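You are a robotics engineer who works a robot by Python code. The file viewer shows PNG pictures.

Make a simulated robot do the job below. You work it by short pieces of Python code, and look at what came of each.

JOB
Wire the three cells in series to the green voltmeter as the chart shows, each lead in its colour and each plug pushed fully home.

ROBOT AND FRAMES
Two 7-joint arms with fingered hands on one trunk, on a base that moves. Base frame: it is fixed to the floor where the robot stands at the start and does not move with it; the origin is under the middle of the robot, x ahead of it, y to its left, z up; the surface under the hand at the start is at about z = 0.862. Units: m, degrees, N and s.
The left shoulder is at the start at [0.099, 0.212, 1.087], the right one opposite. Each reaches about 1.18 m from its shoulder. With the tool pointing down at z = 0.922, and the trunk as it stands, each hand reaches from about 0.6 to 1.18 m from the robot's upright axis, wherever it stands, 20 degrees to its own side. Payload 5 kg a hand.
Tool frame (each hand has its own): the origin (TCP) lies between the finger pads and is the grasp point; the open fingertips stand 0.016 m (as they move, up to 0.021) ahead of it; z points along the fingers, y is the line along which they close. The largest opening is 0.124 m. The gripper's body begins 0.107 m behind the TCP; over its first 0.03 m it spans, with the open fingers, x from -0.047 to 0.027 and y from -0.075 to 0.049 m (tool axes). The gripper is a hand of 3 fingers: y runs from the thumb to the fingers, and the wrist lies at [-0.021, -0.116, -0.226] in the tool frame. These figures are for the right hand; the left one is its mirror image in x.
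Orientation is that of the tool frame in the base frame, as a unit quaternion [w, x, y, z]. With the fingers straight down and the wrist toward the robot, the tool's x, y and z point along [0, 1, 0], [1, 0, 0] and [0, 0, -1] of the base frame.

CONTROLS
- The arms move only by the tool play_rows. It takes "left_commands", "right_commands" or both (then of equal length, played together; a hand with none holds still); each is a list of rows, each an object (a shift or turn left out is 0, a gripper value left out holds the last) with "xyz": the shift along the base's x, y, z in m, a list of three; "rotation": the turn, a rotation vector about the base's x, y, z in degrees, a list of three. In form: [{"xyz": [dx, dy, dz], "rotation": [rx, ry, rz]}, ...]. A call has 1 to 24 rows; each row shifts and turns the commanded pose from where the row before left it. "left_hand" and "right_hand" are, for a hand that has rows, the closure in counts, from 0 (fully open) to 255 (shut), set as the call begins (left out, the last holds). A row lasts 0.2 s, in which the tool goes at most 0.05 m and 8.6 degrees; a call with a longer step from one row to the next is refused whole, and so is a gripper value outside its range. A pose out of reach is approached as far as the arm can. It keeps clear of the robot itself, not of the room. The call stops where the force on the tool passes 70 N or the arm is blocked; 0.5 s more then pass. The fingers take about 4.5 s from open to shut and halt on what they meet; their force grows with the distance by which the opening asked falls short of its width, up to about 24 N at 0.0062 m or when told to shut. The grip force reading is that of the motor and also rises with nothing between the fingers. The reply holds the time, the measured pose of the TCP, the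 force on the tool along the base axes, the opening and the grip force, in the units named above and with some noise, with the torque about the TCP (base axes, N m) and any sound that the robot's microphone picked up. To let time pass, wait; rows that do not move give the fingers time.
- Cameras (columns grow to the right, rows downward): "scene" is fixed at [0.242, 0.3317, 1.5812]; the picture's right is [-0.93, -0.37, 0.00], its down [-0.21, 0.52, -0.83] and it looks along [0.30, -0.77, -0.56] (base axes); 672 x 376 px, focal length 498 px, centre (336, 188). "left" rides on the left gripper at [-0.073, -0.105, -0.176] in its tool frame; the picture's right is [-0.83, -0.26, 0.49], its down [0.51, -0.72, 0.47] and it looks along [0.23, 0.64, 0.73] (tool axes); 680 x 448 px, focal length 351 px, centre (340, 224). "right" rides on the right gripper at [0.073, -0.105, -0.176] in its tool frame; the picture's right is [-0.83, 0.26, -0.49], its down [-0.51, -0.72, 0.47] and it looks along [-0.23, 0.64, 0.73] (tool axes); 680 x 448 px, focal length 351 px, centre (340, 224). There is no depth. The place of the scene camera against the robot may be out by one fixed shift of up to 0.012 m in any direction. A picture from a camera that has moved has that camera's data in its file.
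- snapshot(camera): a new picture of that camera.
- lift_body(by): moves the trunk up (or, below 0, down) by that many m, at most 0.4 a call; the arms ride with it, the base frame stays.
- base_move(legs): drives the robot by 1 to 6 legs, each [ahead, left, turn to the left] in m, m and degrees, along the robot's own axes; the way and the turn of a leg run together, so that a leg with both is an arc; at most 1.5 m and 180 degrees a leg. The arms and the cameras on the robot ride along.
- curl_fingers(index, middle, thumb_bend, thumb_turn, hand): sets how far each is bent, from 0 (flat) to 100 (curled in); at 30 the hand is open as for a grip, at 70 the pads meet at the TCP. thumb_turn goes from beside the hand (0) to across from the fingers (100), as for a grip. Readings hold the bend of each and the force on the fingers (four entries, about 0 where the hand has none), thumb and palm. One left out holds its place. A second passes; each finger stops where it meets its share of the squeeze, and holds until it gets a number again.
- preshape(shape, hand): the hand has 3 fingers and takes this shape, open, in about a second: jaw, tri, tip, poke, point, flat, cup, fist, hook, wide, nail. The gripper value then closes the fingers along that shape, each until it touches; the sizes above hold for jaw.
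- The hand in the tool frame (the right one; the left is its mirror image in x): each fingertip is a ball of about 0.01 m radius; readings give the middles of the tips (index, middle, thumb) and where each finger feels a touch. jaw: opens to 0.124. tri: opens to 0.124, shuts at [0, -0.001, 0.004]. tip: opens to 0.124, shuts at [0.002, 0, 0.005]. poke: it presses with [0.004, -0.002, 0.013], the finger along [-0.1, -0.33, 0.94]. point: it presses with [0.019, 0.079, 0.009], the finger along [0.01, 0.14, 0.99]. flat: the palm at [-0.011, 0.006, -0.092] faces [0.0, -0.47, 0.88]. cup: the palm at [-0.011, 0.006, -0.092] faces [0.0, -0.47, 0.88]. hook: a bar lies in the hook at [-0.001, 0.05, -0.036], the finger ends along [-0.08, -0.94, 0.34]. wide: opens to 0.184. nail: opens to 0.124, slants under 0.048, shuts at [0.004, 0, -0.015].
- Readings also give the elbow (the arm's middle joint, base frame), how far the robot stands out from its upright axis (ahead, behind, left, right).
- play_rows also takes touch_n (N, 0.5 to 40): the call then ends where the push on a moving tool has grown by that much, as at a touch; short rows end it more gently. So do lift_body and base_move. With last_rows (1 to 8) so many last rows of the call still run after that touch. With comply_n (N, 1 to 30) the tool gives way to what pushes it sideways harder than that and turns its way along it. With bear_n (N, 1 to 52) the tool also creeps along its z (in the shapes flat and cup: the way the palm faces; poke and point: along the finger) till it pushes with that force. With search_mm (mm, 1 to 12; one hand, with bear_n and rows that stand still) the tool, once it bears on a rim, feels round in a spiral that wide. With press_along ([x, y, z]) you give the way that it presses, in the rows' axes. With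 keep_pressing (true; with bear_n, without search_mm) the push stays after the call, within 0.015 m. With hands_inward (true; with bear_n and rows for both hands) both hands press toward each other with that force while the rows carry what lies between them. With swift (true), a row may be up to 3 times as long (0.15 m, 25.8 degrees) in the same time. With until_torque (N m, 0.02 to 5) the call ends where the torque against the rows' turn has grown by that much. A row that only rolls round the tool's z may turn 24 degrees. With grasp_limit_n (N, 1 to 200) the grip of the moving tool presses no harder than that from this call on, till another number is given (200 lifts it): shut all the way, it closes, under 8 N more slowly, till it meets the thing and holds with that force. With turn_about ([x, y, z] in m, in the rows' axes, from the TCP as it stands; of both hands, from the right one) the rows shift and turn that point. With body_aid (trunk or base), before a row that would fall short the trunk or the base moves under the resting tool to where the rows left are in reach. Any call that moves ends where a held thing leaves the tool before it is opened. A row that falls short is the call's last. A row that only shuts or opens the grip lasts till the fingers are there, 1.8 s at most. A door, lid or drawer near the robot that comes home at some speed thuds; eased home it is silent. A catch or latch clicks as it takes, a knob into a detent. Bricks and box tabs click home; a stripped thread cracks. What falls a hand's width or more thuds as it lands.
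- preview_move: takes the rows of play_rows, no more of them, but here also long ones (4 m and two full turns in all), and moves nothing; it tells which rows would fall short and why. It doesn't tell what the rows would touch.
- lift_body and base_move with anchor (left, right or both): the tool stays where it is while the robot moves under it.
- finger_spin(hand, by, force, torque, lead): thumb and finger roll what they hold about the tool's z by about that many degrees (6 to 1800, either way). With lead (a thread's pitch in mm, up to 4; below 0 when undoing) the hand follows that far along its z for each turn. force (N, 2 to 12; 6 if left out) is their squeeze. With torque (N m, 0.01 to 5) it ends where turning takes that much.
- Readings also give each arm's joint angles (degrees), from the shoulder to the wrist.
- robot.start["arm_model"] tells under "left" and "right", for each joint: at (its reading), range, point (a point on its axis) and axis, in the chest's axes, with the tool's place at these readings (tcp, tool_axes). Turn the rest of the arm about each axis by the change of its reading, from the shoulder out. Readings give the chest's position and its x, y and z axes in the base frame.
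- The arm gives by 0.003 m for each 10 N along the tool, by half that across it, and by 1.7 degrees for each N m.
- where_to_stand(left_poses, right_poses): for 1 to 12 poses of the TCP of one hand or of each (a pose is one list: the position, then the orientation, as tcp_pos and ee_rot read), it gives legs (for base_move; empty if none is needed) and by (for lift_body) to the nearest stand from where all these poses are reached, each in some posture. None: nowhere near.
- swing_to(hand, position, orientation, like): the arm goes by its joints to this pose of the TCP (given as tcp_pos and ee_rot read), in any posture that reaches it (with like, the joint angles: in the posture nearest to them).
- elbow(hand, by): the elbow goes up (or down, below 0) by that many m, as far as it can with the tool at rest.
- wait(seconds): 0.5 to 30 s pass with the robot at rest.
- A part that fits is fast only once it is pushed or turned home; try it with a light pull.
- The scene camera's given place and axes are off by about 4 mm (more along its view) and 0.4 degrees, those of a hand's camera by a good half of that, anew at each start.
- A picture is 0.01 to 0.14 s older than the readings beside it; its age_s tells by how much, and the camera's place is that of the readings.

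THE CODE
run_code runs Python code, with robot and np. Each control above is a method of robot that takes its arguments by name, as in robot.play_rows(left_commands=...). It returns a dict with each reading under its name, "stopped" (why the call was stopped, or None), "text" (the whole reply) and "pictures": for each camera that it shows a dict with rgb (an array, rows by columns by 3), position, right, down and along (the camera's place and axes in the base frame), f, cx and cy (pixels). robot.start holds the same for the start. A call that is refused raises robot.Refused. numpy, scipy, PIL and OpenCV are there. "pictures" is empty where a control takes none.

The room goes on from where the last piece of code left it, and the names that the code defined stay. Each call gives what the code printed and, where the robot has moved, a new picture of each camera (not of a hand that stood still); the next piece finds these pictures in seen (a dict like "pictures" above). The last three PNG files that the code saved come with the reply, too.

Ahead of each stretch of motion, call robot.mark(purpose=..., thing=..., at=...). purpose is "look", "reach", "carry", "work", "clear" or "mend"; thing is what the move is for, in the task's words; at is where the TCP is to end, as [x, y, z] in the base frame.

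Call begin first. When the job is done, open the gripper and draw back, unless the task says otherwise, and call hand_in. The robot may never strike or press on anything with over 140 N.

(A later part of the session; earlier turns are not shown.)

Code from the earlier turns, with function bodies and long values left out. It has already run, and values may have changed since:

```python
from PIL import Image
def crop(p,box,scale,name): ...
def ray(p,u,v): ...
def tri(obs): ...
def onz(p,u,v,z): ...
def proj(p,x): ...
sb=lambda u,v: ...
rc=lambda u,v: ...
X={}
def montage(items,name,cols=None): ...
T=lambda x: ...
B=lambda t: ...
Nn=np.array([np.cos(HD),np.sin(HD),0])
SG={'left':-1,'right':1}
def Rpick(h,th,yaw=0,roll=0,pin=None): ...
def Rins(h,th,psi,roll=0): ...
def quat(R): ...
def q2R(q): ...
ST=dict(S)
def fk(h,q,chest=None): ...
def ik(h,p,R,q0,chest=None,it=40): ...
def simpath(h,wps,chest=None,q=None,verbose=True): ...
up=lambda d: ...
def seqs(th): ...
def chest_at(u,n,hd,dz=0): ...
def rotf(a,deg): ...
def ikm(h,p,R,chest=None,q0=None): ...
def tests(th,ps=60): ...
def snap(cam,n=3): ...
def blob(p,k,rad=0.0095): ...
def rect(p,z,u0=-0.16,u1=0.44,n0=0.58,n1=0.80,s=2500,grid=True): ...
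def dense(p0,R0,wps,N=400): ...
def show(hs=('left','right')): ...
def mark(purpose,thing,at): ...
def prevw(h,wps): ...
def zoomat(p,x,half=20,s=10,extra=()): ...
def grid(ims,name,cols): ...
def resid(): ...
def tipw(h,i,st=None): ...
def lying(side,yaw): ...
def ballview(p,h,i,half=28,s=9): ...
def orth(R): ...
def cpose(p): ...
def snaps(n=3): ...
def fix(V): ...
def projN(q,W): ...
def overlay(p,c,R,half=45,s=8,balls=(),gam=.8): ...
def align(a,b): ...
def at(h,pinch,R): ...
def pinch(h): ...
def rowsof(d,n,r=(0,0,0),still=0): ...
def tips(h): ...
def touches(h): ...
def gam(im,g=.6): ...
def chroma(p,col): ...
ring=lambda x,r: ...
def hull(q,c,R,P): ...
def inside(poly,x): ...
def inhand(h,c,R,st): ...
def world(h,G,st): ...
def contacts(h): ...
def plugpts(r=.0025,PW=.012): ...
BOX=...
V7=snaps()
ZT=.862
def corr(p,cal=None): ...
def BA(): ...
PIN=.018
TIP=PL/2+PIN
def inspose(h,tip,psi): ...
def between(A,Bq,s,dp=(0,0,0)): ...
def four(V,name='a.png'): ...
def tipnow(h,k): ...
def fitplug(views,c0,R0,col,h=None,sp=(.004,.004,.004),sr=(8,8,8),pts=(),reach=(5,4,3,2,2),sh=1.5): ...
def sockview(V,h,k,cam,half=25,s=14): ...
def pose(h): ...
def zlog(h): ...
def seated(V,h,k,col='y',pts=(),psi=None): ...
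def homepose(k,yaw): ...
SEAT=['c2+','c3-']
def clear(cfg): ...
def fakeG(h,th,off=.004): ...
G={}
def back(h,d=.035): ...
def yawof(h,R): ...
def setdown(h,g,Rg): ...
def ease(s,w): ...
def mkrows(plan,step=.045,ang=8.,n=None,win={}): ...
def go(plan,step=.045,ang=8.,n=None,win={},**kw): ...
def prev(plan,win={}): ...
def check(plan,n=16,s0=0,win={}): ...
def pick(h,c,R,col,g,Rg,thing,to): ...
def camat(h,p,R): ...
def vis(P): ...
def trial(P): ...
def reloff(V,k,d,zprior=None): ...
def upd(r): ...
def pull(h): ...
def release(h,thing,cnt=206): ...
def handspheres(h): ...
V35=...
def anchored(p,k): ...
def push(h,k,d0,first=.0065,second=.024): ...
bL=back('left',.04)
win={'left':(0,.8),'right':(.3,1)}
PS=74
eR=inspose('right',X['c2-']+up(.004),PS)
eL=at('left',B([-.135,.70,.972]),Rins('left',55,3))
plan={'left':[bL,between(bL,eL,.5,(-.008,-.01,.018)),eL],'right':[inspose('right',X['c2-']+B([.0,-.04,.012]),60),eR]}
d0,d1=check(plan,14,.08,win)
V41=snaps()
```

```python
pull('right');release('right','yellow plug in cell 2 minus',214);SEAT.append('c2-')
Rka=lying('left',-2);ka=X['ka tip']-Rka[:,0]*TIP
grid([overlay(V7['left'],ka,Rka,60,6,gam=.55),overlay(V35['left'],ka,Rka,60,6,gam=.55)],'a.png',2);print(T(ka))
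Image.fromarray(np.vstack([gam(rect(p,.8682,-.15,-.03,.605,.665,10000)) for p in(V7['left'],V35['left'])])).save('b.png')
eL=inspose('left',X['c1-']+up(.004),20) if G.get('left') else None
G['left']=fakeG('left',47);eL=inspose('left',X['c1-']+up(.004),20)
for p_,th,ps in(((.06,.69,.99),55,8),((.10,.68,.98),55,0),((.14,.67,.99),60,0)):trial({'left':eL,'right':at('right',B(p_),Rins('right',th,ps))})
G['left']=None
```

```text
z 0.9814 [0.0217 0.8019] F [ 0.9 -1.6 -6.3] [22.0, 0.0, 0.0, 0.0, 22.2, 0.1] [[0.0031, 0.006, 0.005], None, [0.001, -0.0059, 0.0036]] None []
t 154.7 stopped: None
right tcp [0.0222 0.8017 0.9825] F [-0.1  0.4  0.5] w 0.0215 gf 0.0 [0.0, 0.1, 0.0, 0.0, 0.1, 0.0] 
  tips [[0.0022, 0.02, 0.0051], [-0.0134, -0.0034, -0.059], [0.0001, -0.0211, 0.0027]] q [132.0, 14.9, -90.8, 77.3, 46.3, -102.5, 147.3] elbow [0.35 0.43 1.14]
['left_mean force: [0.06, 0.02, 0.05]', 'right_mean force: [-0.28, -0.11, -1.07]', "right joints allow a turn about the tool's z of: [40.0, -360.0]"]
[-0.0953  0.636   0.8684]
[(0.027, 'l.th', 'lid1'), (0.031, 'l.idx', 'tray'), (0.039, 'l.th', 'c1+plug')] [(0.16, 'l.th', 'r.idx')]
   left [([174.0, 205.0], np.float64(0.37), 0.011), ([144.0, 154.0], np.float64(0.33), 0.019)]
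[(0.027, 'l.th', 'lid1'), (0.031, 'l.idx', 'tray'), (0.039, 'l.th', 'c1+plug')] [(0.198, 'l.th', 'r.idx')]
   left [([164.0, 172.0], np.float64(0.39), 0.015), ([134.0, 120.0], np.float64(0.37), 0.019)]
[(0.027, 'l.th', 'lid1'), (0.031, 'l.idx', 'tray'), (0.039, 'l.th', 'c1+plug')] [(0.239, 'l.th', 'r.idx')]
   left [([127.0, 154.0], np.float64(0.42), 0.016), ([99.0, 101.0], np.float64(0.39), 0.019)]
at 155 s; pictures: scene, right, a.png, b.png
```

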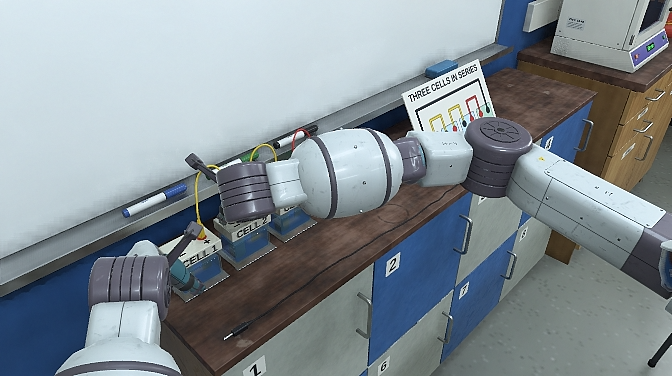

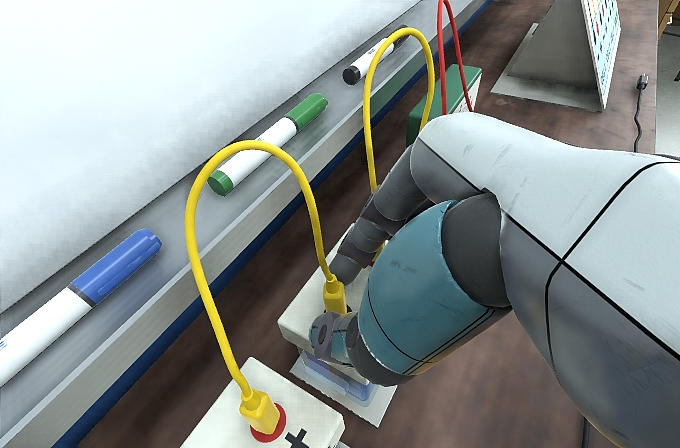

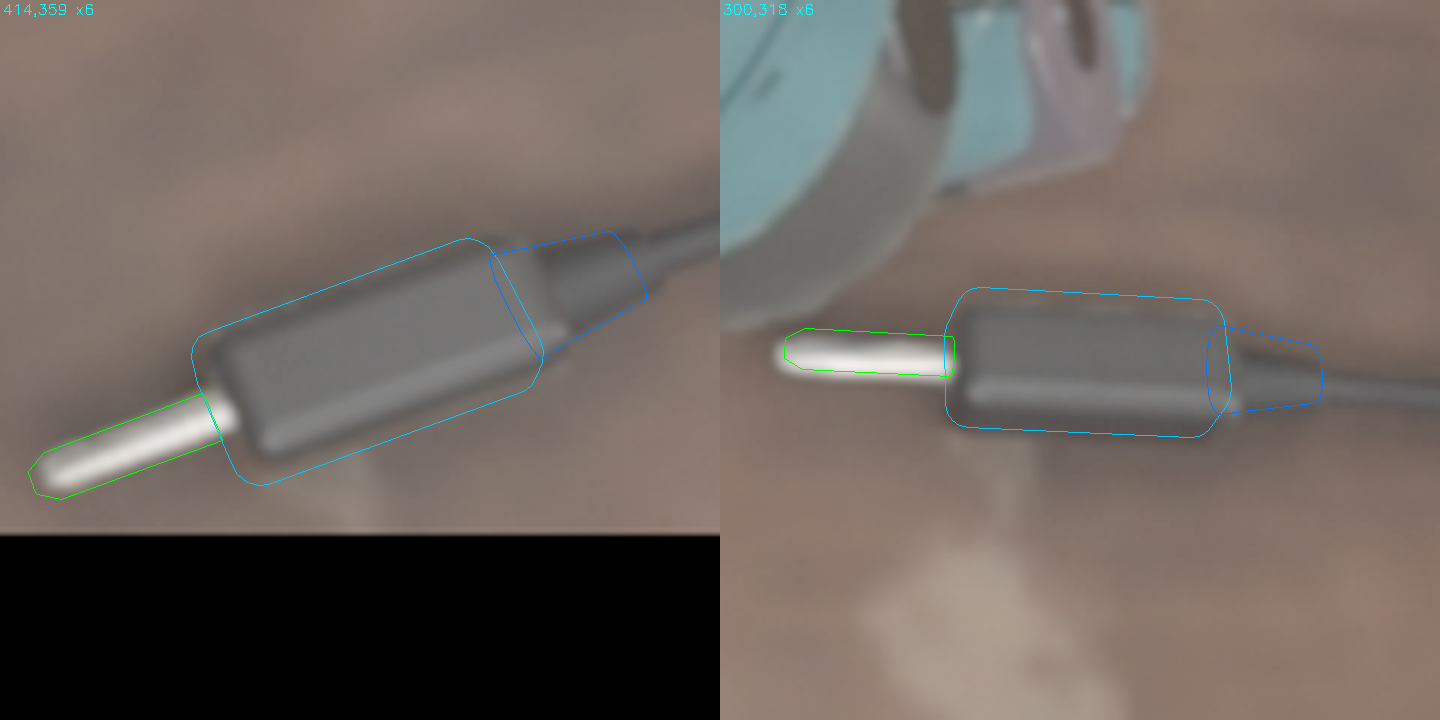

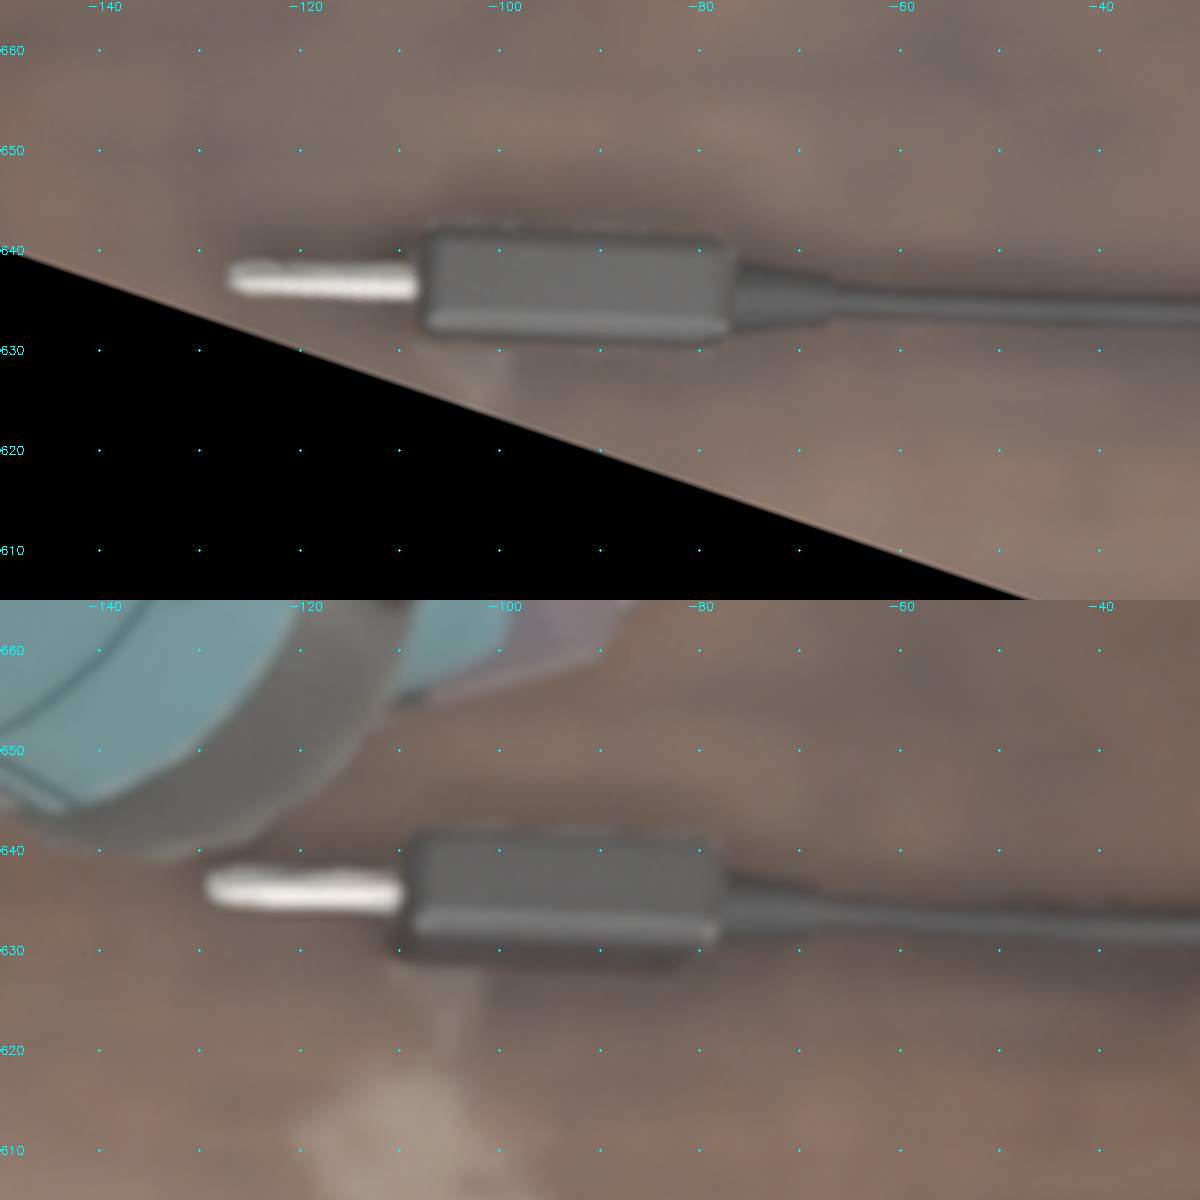

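```python
Rka=lying('left',-1.8);ka=B([-.0937,.6353,.8682])
g=ka-Rka[:,0]*.005;g[2]=.8722;Rg=Rpick('left',48,-1.8,-2)
eL=at('left',g+up(.028),Rg);eR=at('right',B([.105,.685,.99]),Rins('right',55,0))
bR=back('right',.04)
plan={'left':[between(pose('left'),eL,.5,(-.005,0,.012)),eL],'right':[bR,between(bR,eR,.35,(-.015,-.03,.012)),eR]}
win={'right':(0,.8),'left':(.35,1)}
d0,d1=check(plan,16,.08,win)
if prev(plan,win) and d0>0.001 and d1>.025:
    mark('reach','left plug of the black lead',at('left',g,Rg)[0])
    go(plan,step=.035,win=win)
    V42=snaps();print(tips('left'))
    grid([overlay(V42['left'],ka,Rka,70,6,[(tipw('left',i,V42['left']['st']),.009) for i in(0,2)],gam=.55)],'a.png',1)
```

```text
ik err 0.000 {'left': [132, 26, -99, 104, 38, -106, 50], 'right': [128, 50, -83, 106, 68, -55, 84]} max span 0.223
[(0.012, 'r.idx', 'c2+cord', 0.08), (0.015, 'r.idx', 'c2-cord', 0.08), (0.017, 'r.idx', 'c2-plug', 0.08), (0.022, 'r.idx', 'c2+plug', 0.08), (0.035, 'l.idx', 'table', 1.0), (0.038, 'r.th', 'lid2', 0.08), (0.043, 'l.idx', 'lid1', 0.08)] (0.048, 'l.cam', 'r.wrist', 0.08)
every row is in reach
t 159.6 stopped: None
left tcp [-0.0857  0.6353  0.9054] F [ 0.1 -0.3  0.5] w 0.0224 gf 0.2 [0.1, 0.0, 0.1, 0.0, 0.1, 0.0] 
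  tips [[-0.0023, 0.0202, 0.0052], [0.0127, -0.0038, -0.0574], [0.0003, -0.0214, 0.0043]] q [130.7, 25.9, -98.3, 103.3, 37.8, -107.0, 49.1] elbow [-0.34  0.34  1.12]
right tcp [0.109  0.686  0.9941] F [ 0.5 -0.8  0.2] w 0.0215 gf 0.1 [0.1, 0.0, 0.0, 0.0, 0.0, 0.0] 
  tips [[0.0022, 0.02, 0.0051], [-0.0131, -0.0038, -0.0575], [0.0001, -0.0211, 0.0027]] q [128.8, 50.1, -83.8, 105.6, 67.9, -55.1, 84.5] elbow [0.61 0.32 1.11]
["left joints allow a turn about the tool's z of: [170.0, -80.0]", "right joints allow a turn about the tool's z of: [120.0, -220.0]"]
left 22 rows; off [0.0007 0.0005 0.0003] [-0.4  0.3  0.3]
right 22 rows; off [0.0002 0.     0.001 ] [ 0.1 -0.1 -0.2]
[array([-0.0876,  0.6562,  0.9002]), array([-0.0893,  0.6145,  0.9014])]
at 160 s; pictures: scene, right, left, a.png
```

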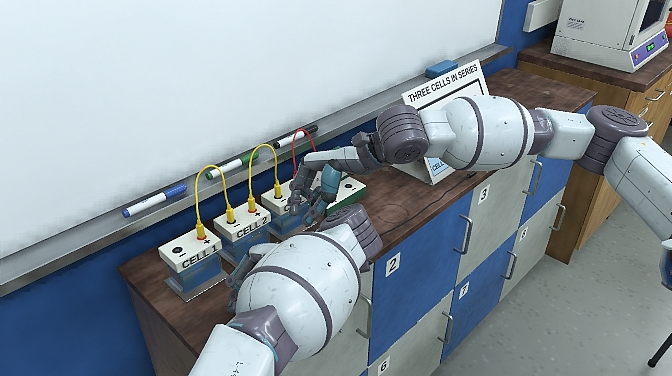

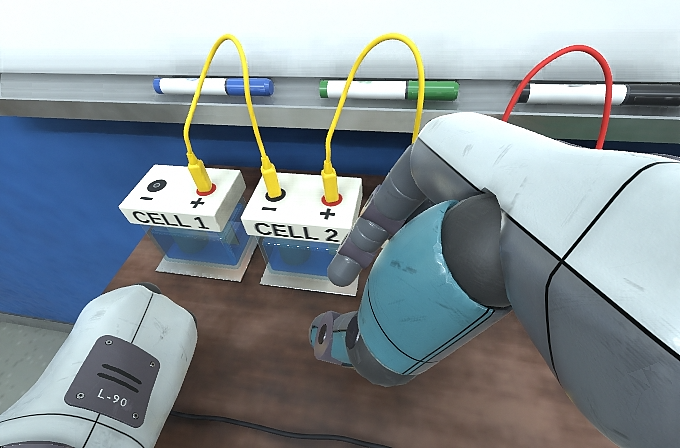

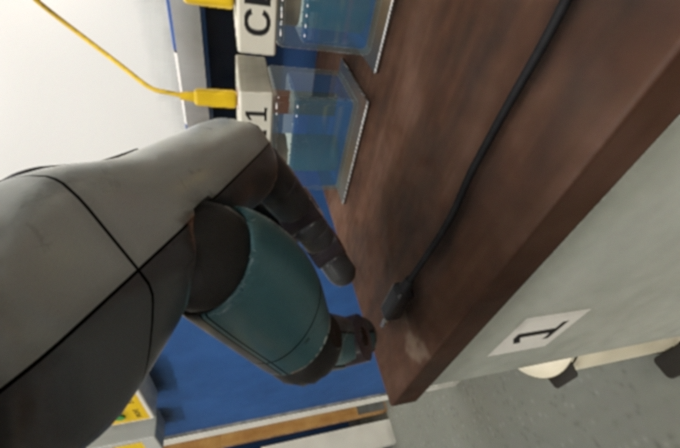

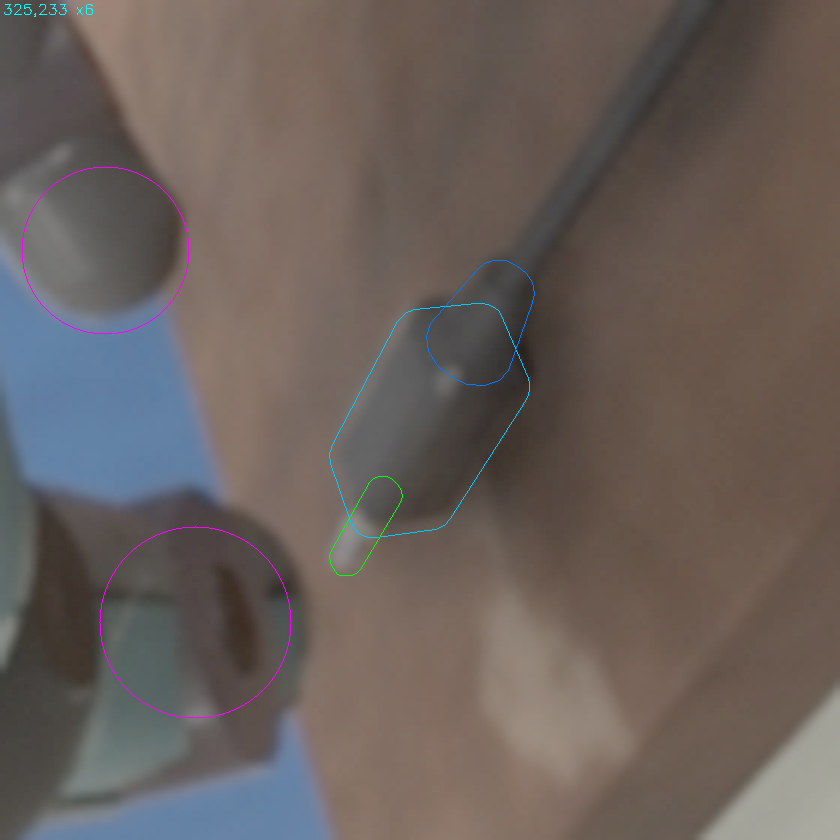

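```python
def pickk(h,c,R,g,Rg,thing,to):
    setdown(h,g,Rg);stG=dict(ST);stG[h+'_tcp_pos']=pose(h)[0]
    if ST['stopped']:return snaps()
    upd(robot.play_rows(**{h+'_commands':rowsof([0,0,0],1,still=3),h+'_hand':255},grasp_limit_n=10));zlog(h)
    mark('carry',thing,to)
    upd(robot.play_rows(**{h+'_commands':rowsof(up(.016),3)}));show([h])
    V=snaps(5);G[h]=inhand(h,c,R,stG)
    t=[x for x in ST[h+'_touch'] if x]
    if len(t)==2:G[h][0][1]=np.mean(t,0)[1]+.001
    contacts(h)
    grid([overlay(V[h],*world(h,G[h],V[h]['st']),40,9,gam=.5)],'a.png',1);return V
V43=pickk('left',ka+Nn*.0004,Rka,g+Nn*.0004,Rg,'black lead to cell 1 minus',X['c1-']+up(.045))
```

```text
t 161.7 stopped: None
left tcp [-0.0868  0.6359  0.8774] F [-0.1  0.1  1.4] w 0.0233 gf 0.0 [0.1, 0.1, 0.1, 0.0, 1.5, 0.0] 
  tips [[-0.0023, 0.0202, 0.0052], [0.0127, -0.0038, -0.0574], [0.0008, -0.022, 0.005]] q [129.2, 26.2, -99.7, 103.6, 36.3, -105.5, 50.9] elbow [-0.34  0.34  1.11]
['left_mean force: [0.13, -0.39, 1.18]', 'left_touch: [-, -, [-0.0047, -0.0263, 0.0172]]', 'right_mean force: [-0.12, 0.06, 0.23]', "left joints allow a turn about the tool's z of: [160.0, -80.0]"]
[array([-0.089 ,  0.6561,  0.8729]), array([-0.0918,  0.6139,  0.8737])]
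 z 0.8772 [-0.0866  0.6357] F [-0.2  0.6  2.4] [11.0, 0.1, 0.0, 0.0, 8.2, 0.0] [[-0.0029, 0.0094, 0.0079], None, [-0.0016, -0.0049, 0.0045]] None []
t 164.9 stopped: None
left tcp [-0.086   0.6343  0.8914] F [-0.9 -0.  -1. ] w 0.008 gf 4.8 [4.5, 0.0, 0.0, 0.1, 4.4, 0.0] 
  tips [[-0.0033, 0.0128, 0.005], [0.0132, -0.004, -0.0689], [0.0005, -0.0156, 0.0019]] q [130.0, 26.3, -98.7, 103.9, 37.0, -106.2, 49.9] elbow [-0.34  0.34  1.11]
['left_touch: [[-0.0019, 0.0062, 0.0051], -, [-0.0007, -0.0062, 0.0038]]', "left joints allow a turn about the tool's z of: [160.0, -80.0]"]
 contact in plug frame [-0.004  -0.0051  0.0045]
 contact in plug frame [-0.0043  0.0074  0.0057]
 axis in tool [0.6725 0.0106 0.74  ] centre [-0.0023  0.001   0.011 ]
at 165 s; pictures: scene, left, a.png
```

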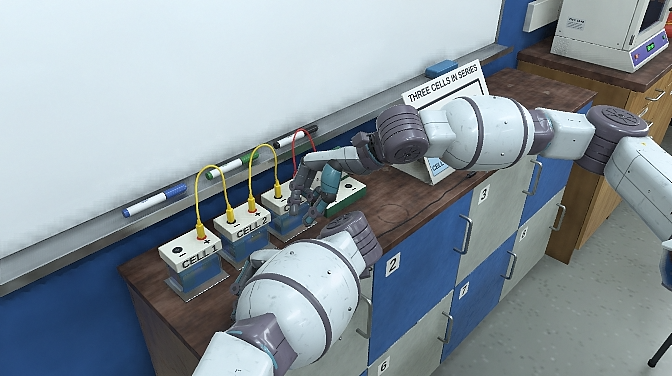

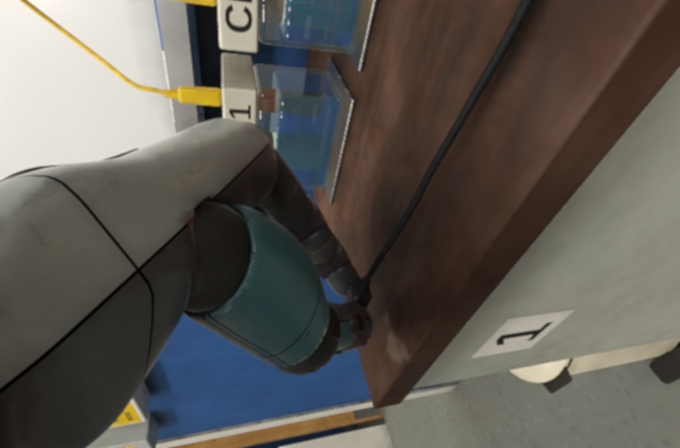

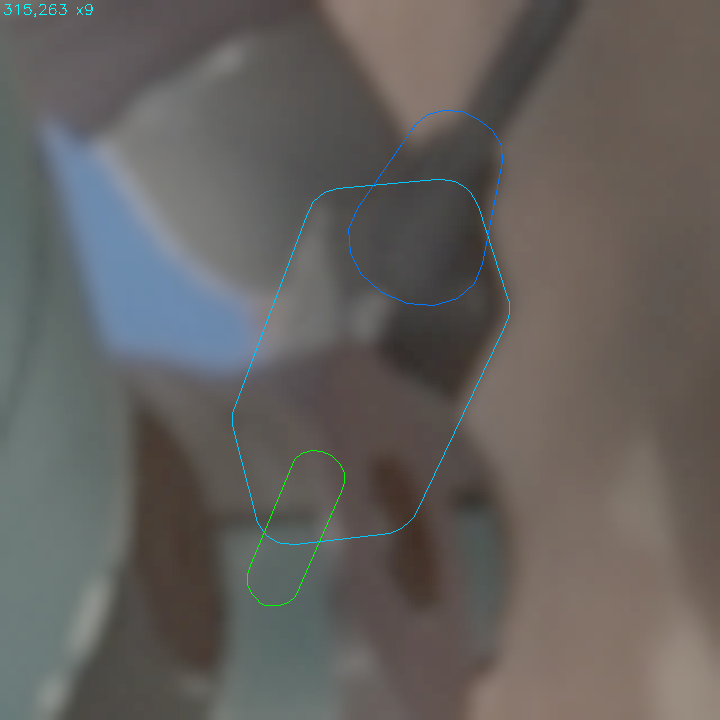

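```python
eL=inspose('left',X['c1-']+up(.007),14)
plan={'left':[between(pose('left'),eL,.55,(-.005,-.02,.04)),eL]}
d0,d1=check(plan,14)
if prev(plan) and d0>.003 and d1>.025:
    go(plan,step=.03,ang=7.5,grasp_limit_n=18)
    V44=snaps(5);tipnow('left','c1-')
    grid([sockview(V44,'left','c1-','right',25,14),overlay(V44['right'],*world('left',G['left'],V44['left']['st']),40,9,gam=.6),overlay(V44['left'],*world('left',G['left'],V44['left']['st']),40,9,gam=.5),sockview(V44,'left','c1-','scene',20,18)],'a.png',2)
```

```text
ik err 0.000 {'left': [115, 39, -62, 79, 74, -55, 60], 'right': [127, 50, -82, 106, 67, -56, 84]} max span 0.250
[(0.004, 'l.pin', 'pin-lid1', 0.86), (0.02, 'l.pin', 'pin-table', 0.0), (0.021, 'l.idx', 'table', 0.0), (0.023, 'l.pin', 'pin-jar1', 0.79), (0.029, 'l.idx', 'lid1', 0.71), (0.03, 'l.idx', 'tray', 1.0), (0.043, 'l.th', 'c1+plug', 1.0)] (0.07, 'l.palm', 'r.th', 0.0)
every row is in reach
t 168.7 stopped: None
left tcp [-0.1121  0.8032  1.0058] F [0.5 0.1 0.4] w 0.0067 gf 7.5 [7.5, 0.0, 0.1, 0.0, 7.5, 0.1] 
  tips [[-0.0033, 0.0128, 0.005], [0.0122, -0.0026, -0.0725], [-0.0012, -0.013, 0.0047]] q [114.3, 38.8, -60.9, 79.8, 73.3, -56.0, 60.2] elbow [-0.43  0.27  1.02]
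['left_touch: [[-0.0025, 0.0061, 0.0048], -, [-0.0007, -0.0062, 0.0038]]', "left joints allow a turn about the tool's z of: [110.0, -110.0]"]
left 17 rows; off [-0.0004  0.0001  0.0021] [0.1 0.3 0.2]
left tip - socket [-0.0007  0.0003  0.0089] axis [-0.0061  0.0021 -1.    ]
at 169 s; pictures: scene, left, a.png
```

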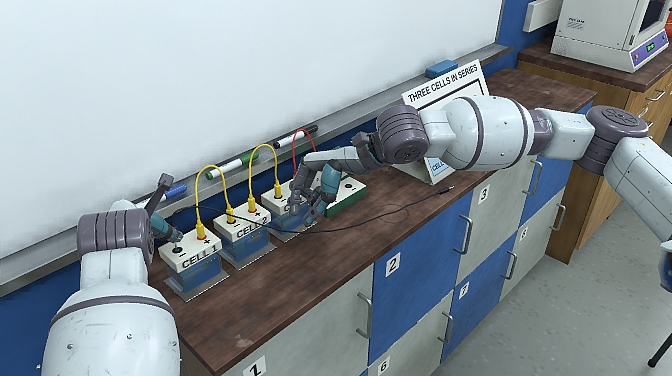

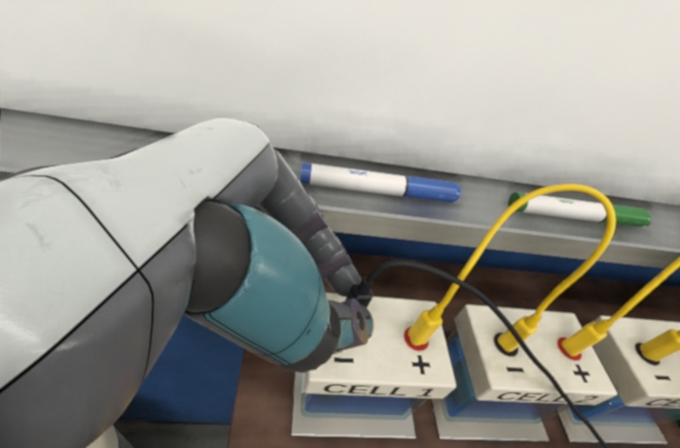

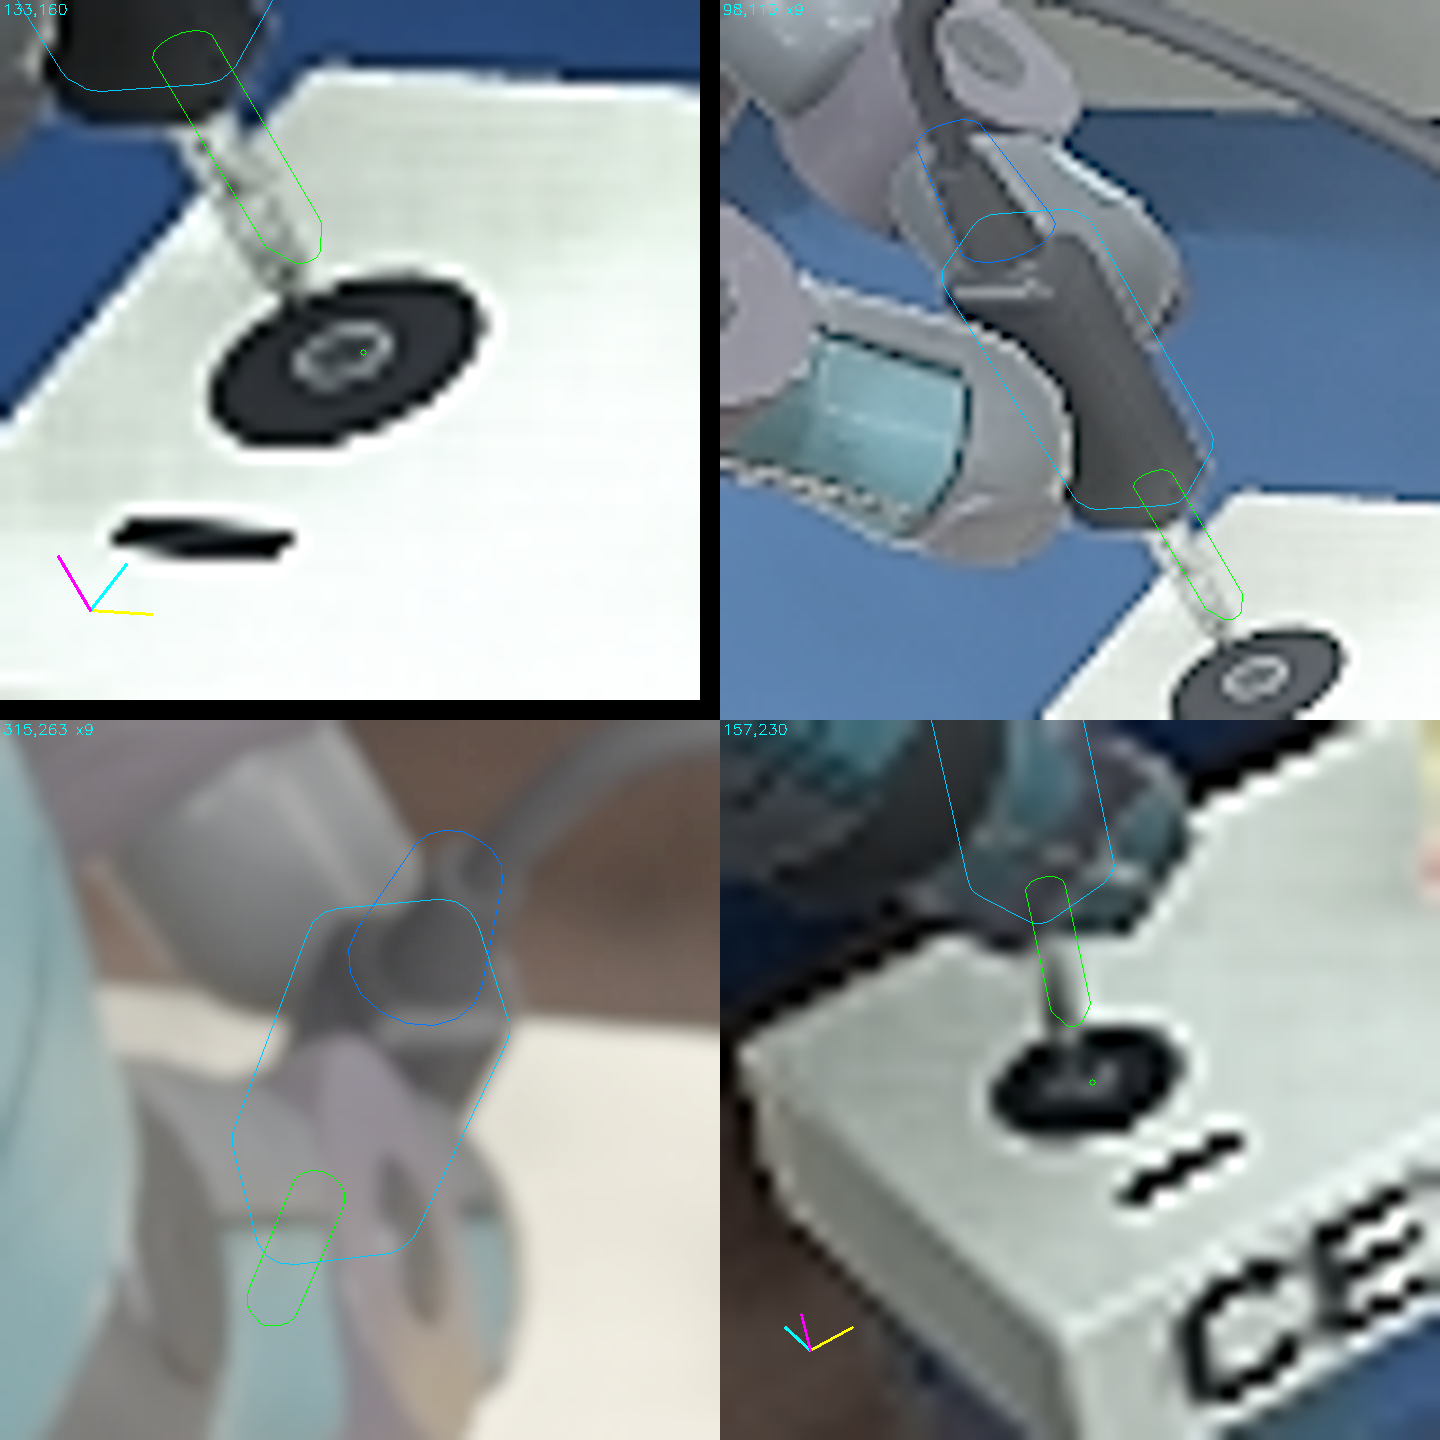

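```python
x=reloff(V44,'c1-',{'right':(-3.6,-4.4,.4),'scene':(-1.2,-1.8,.3)},(.007,.0015))
mark('work','black plug into cell 1 minus',inspose('left',X['c1-']-up(PIN),14)[0])
push('left','c1-',(-x[0],-x[1]),x[2]+.0045,.025)
V45=snaps()
grid([overlay(V45[c],*homepose('c1-',14),40,9,gam=.6) for c in('right','scene')],'a.png',2)
```

```text
offset [-0.0014  0.0001  0.0055] [-0.2 -0.   0.1 -0.3 -1. ]
 z 0.9949 [-0.1112  0.8027] F [-0.2 -0.4  0.1] [7.6, 0.0, 0.0, 0.0, 7.6, 0.0] [[-0.0025, 0.0064, 0.0054], None, [-0.0016, -0.005, 0.0033]] None []
left tip - socket [-0.0002 -0.0002 -0.0019] axis [-0.0052  0.0033 -1.    ]
 z 0.9789 [-0.1122  0.8025] F [-0.9  1.7 13.6] [25.1, 0.0, 0.1, 0.1, 23.2, 0.0] [[-0.0036, 0.0054, 0.0046], None, [-0.0023, -0.0059, 0.0031]] None ['heard: snap']
left tip - socket [-0.0011  0.     -0.0178] axis [-0.0007  0.0119 -0.9999]
at 173 s; pictures: scene, left, a.png
```

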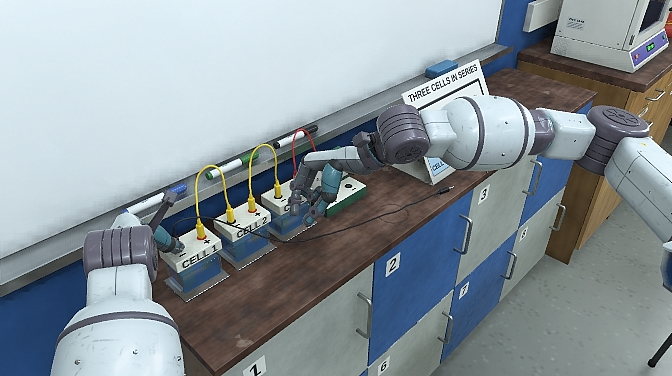

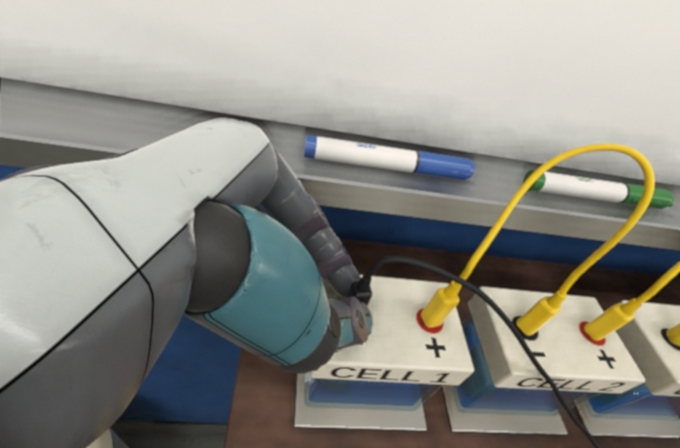

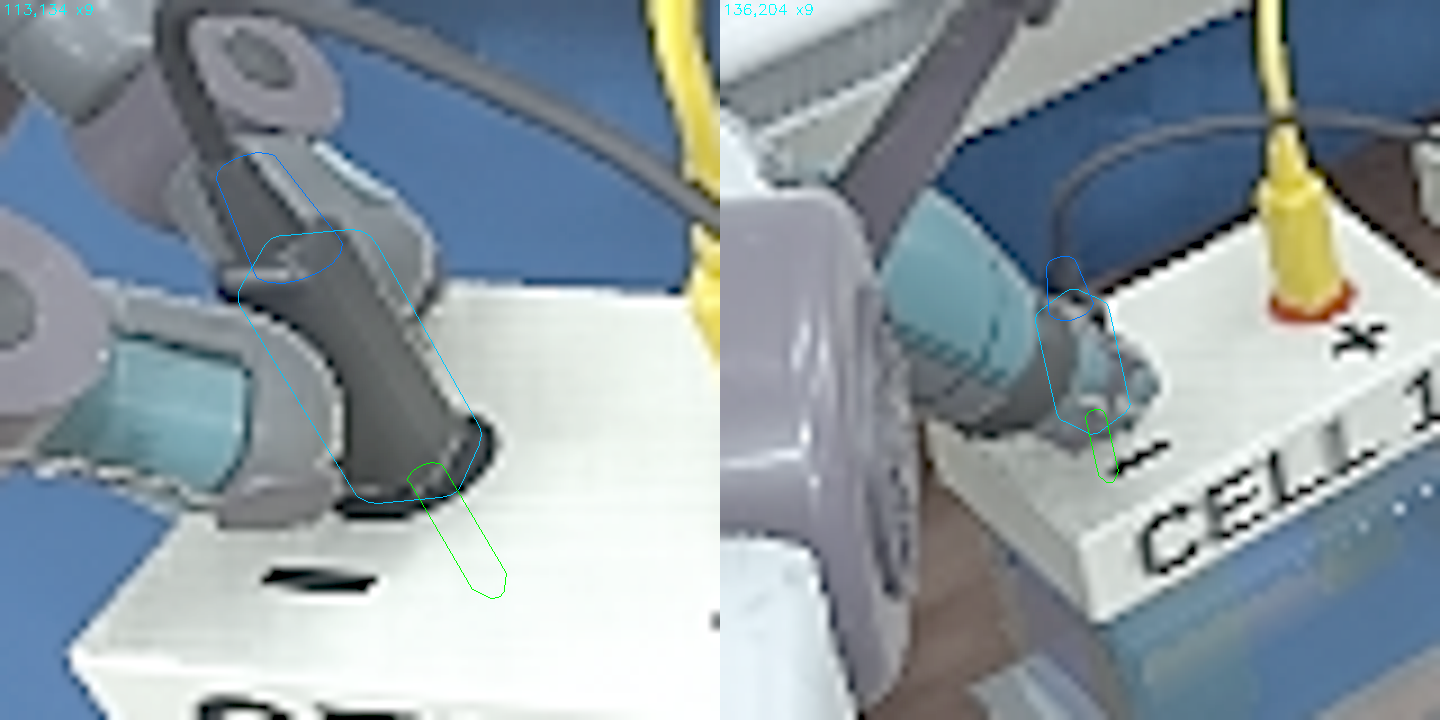

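```python
pull('left');release('left','black plug in cell 1 minus',206);SEAT.append('c1-')
V46=snaps(6)
Image.fromarray(gam(rect(V46['scene'],.868,.40,.66,.58,.72,5000))).save('b.png');crop(gam(V46['scene']['rgb']),(415,165,475,210),14,'a.png')
G['right']=fakeG('right',46);eR=inspose('right',X['m-']+up(.004),50)
for p_,th,ps in(((-.10,.68,1.02),55,-20),((0,.64,.99),55,-12),((.06,.65,.98),55,-8)):trial({'right':eR,'left':at('left',B(p_),Rins('left',th,ps))})
G['right']=None
```

```text
z 0.9812 [-0.1112  0.8042] F [-0.9 -1.  -4.5] [17.9, 0.0, 0.1, 0.0, 20.0, 0.0] [[-0.0043, 0.0055, 0.004], None, [-0.0009, -0.0051, 0.0037]] None []
t 176.3 stopped: None
left tcp [-0.1114  0.8039  0.9825] F [-0.3  0.4  0.2] w 0.0221 gf 0.0 [0.0, 0.0, 0.0, 0.0, 0.1, 0.0] 
  tips [[-0.0022, 0.0221, 0.0052], [0.0125, -0.0047, -0.0577], [-0.0004, -0.0235, 0.0041]] q [112.2, 38.8, -60.5, 80.1, 72.0, -54.8, 60.2] elbow [-0.43  0.27  1.01]
['left_mean force: [-0.17, 0.07, -1.07]', 'right_mean force: [-0.14, -0.09, 0.22]', "left joints allow a turn about the tool's z of: [110.0, -110.0]"]
[(0.006, 'r.idx', 'dial'), (0.028, 'r.th', 'meter'), (0.042, 'r.th', 'm+plug')] [(0.401, 'l.idx', 'r.cam')]
   right [([547.0, 162.0], np.float64(0.65), 0.015), ([568.0, 130.0], np.float64(0.62), 0.018)]
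[(0.006, 'r.idx', 'dial'), (0.028, 'r.th', 'meter'), (0.042, 'r.th', 'm+plug')] [(0.314, 'l.idx', 'r.cam')]
   right [([529.0, 165.0], np.float64(0.56), 0.012), ([550.0, 129.0], np.float64(0.54), 0.017)]
[(0.006, 'r.idx', 'dial'), (0.028, 'r.th', 'meter'), (0.042, 'r.th', 'm+plug')] [(0.264, 'l.idx', 'r.cam')]
   right [([520.0, 180.0], np.float64(0.51), 0.009), ([543.0, 142.0], np.float64(0.48), 0.016)]
at 176 s; pictures: scene, left, b.png, a.png
```

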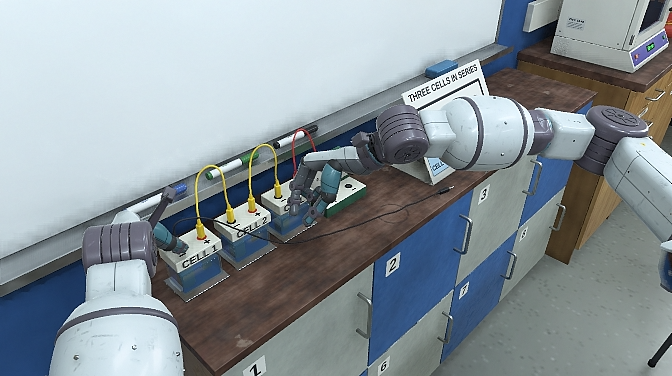

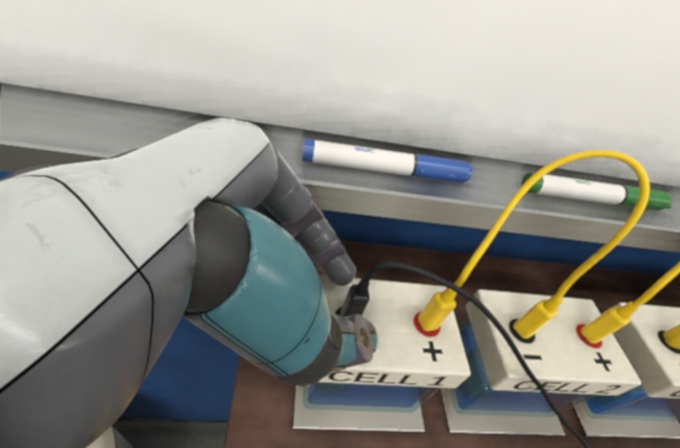

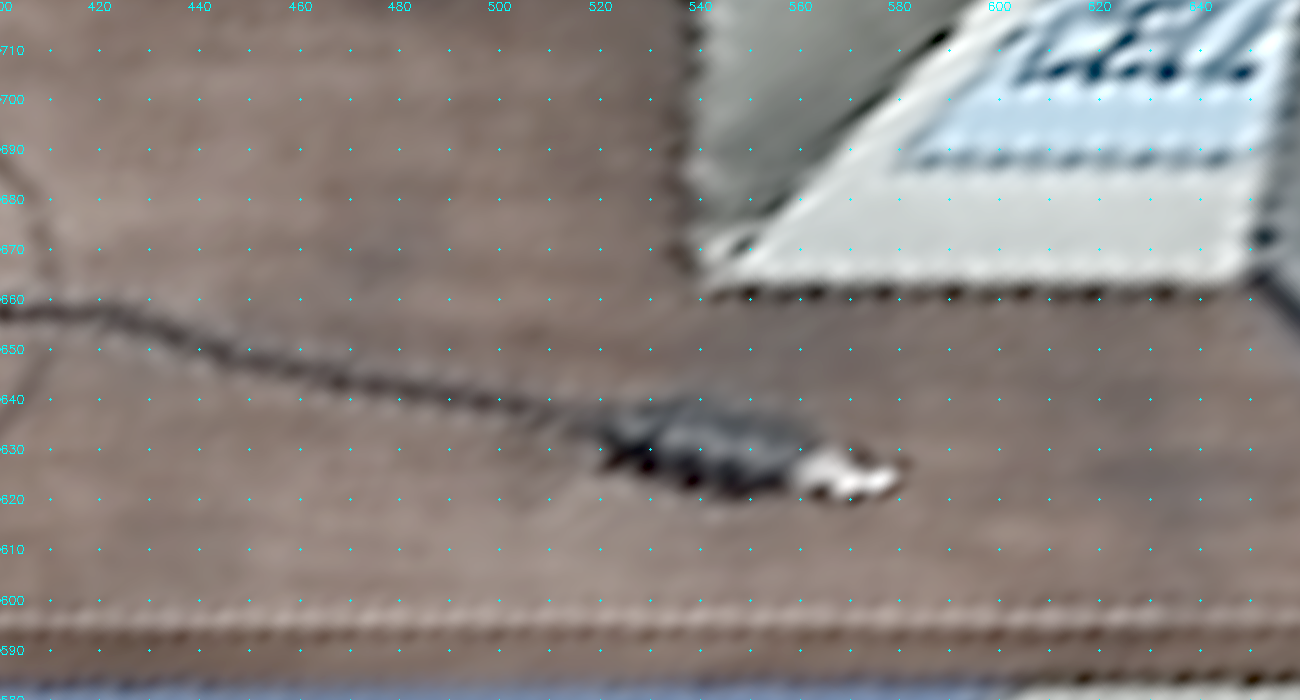

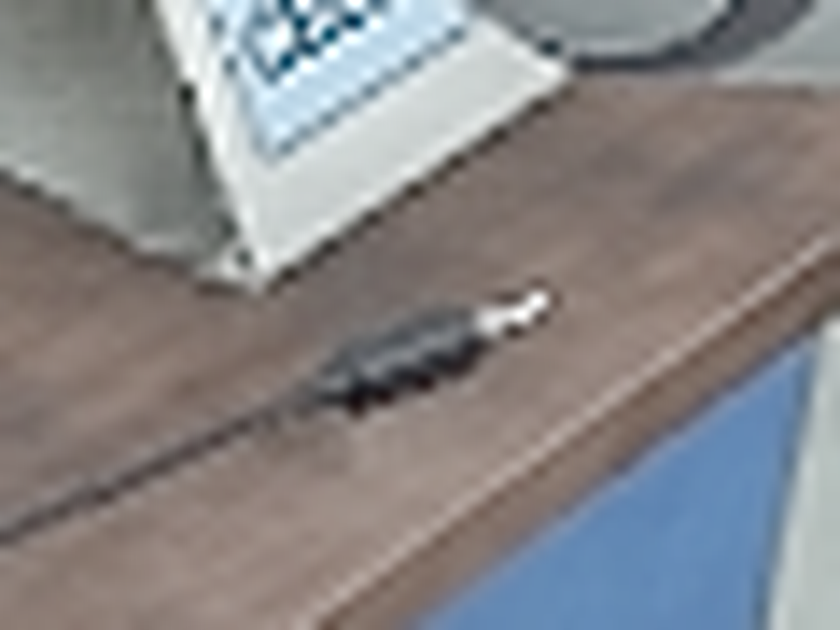

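```python
del BOX['chart']
for i in range(12):BOX['chart%d'%i]=((.541,.663+i*.0065,ZT),(.93,.84,ZT+(i+1)*.02+.004))
Rkb=lying('right',-10);kb=B([.545,.630,.8682])
g=kb-Rkb[:,0]*.005;g[2]=.8722;Rg=Rpick('right',47,-9,-2)
eR=at('right',g+B([-.015,-.008,.028]),Rg);eL=at('left',B([-.03,.64,1.0]),Rins('left',55,-12))
bL=back('left',.04)
plan={'left':[bL,between(bL,eL,.5,(-.045,-.015,.02)),eL],'right':[between(pose('right'),eR,.55,(0,-.01,.03)),eR]}
d0,d1=check(plan,16,.08)
if prev(plan) and d0>0.004 and d1>.025:
    mark('reach','right plug of the black lead',at('right',g,Rg)[0])
    go(plan,step=.04)
    V47=snaps(5);print(tips('right'))
    grid([overlay(V47['right'],kb,Rkb,70,7,[(tipw('right',i,V47['left']['st']),.009) for i in(0,2)],gam=.6)],'a.png',1)
    Image.fromarray(np.vstack([gam(rect(V47[c],.868,.48,.62,.59,.69,7000)) for c in('right','left','scene')])).save('b.png')
```

```text
ik err 0.000 {'left': [112, 45, -59, 100, 82, -63, 51], 'right': [138, 62, -107, 111, 36, -100, 46]} max span 0.565
[(0.009, 'l.th', 'c1-plug', 0.08), (0.014, 'l.th', 'c1-cord', 0.08), (0.017, 'r.idx', 'chart0', 1.0), (0.018, 'r.idx', 'chart1', 1.0), (0.022, 'l.th', 'lid1', 0.08), (0.022, 'r.idx', 'chart2', 1.0), (0.026, 'r.idx', 'chart3', 1.0)] (0.235, 'l.th', 'r.idx', 0.08)
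every row is in reach
t 179.8 stopped: None
left tcp [-0.0332  0.6401  1.0029] F [ 1. -0.  0.] w 0.022 gf 0.0 [0.0, 0.0, 0.0, 0.0, 0.1, 0.0] 
  tips [[-0.0022, 0.0221, 0.0052], [0.0127, -0.0049, -0.0569], [-0.0004, -0.0235, 0.0041]] q [111.7, 44.8, -59.2, 100.5, 82.5, -62.7, 50.6] elbow [-0.47  0.24  1.01]
right tcp [0.525  0.6242 0.9049] F [-1.5  0.4 -0.6] w 0.0215 gf 0.0 [0.1, 0.1, 0.0, 0.1, 0.0, 0.0] 
  tips [[0.0022, 0.02, 0.0051], [-0.0131, -0.0038, -0.0575], [0.0001, -0.0211, 0.0027]] q [140.7, 61.8, -110.4, 111.1, 38.0, -98.9, 47.9] elbow [0.68 0.24 1.14]
["left joints allow a turn about the tool's z of: [180.0, -160.0]", "right joints allow a turn about the tool's z of: [60.0, -170.0]"]
left 15 rows; off [ 0.0003 -0.0008  0.0005] [-0.1 -0.3 -0.2]
right 15 rows; off [0.0014 0.001  0.0004] [-0.1 -0.  -0.3]
[array([0.5298, 0.6439, 0.9005]), array([0.5223, 0.6034, 0.9022])]
at 180 s; pictures: scene, right, left, a.png
```

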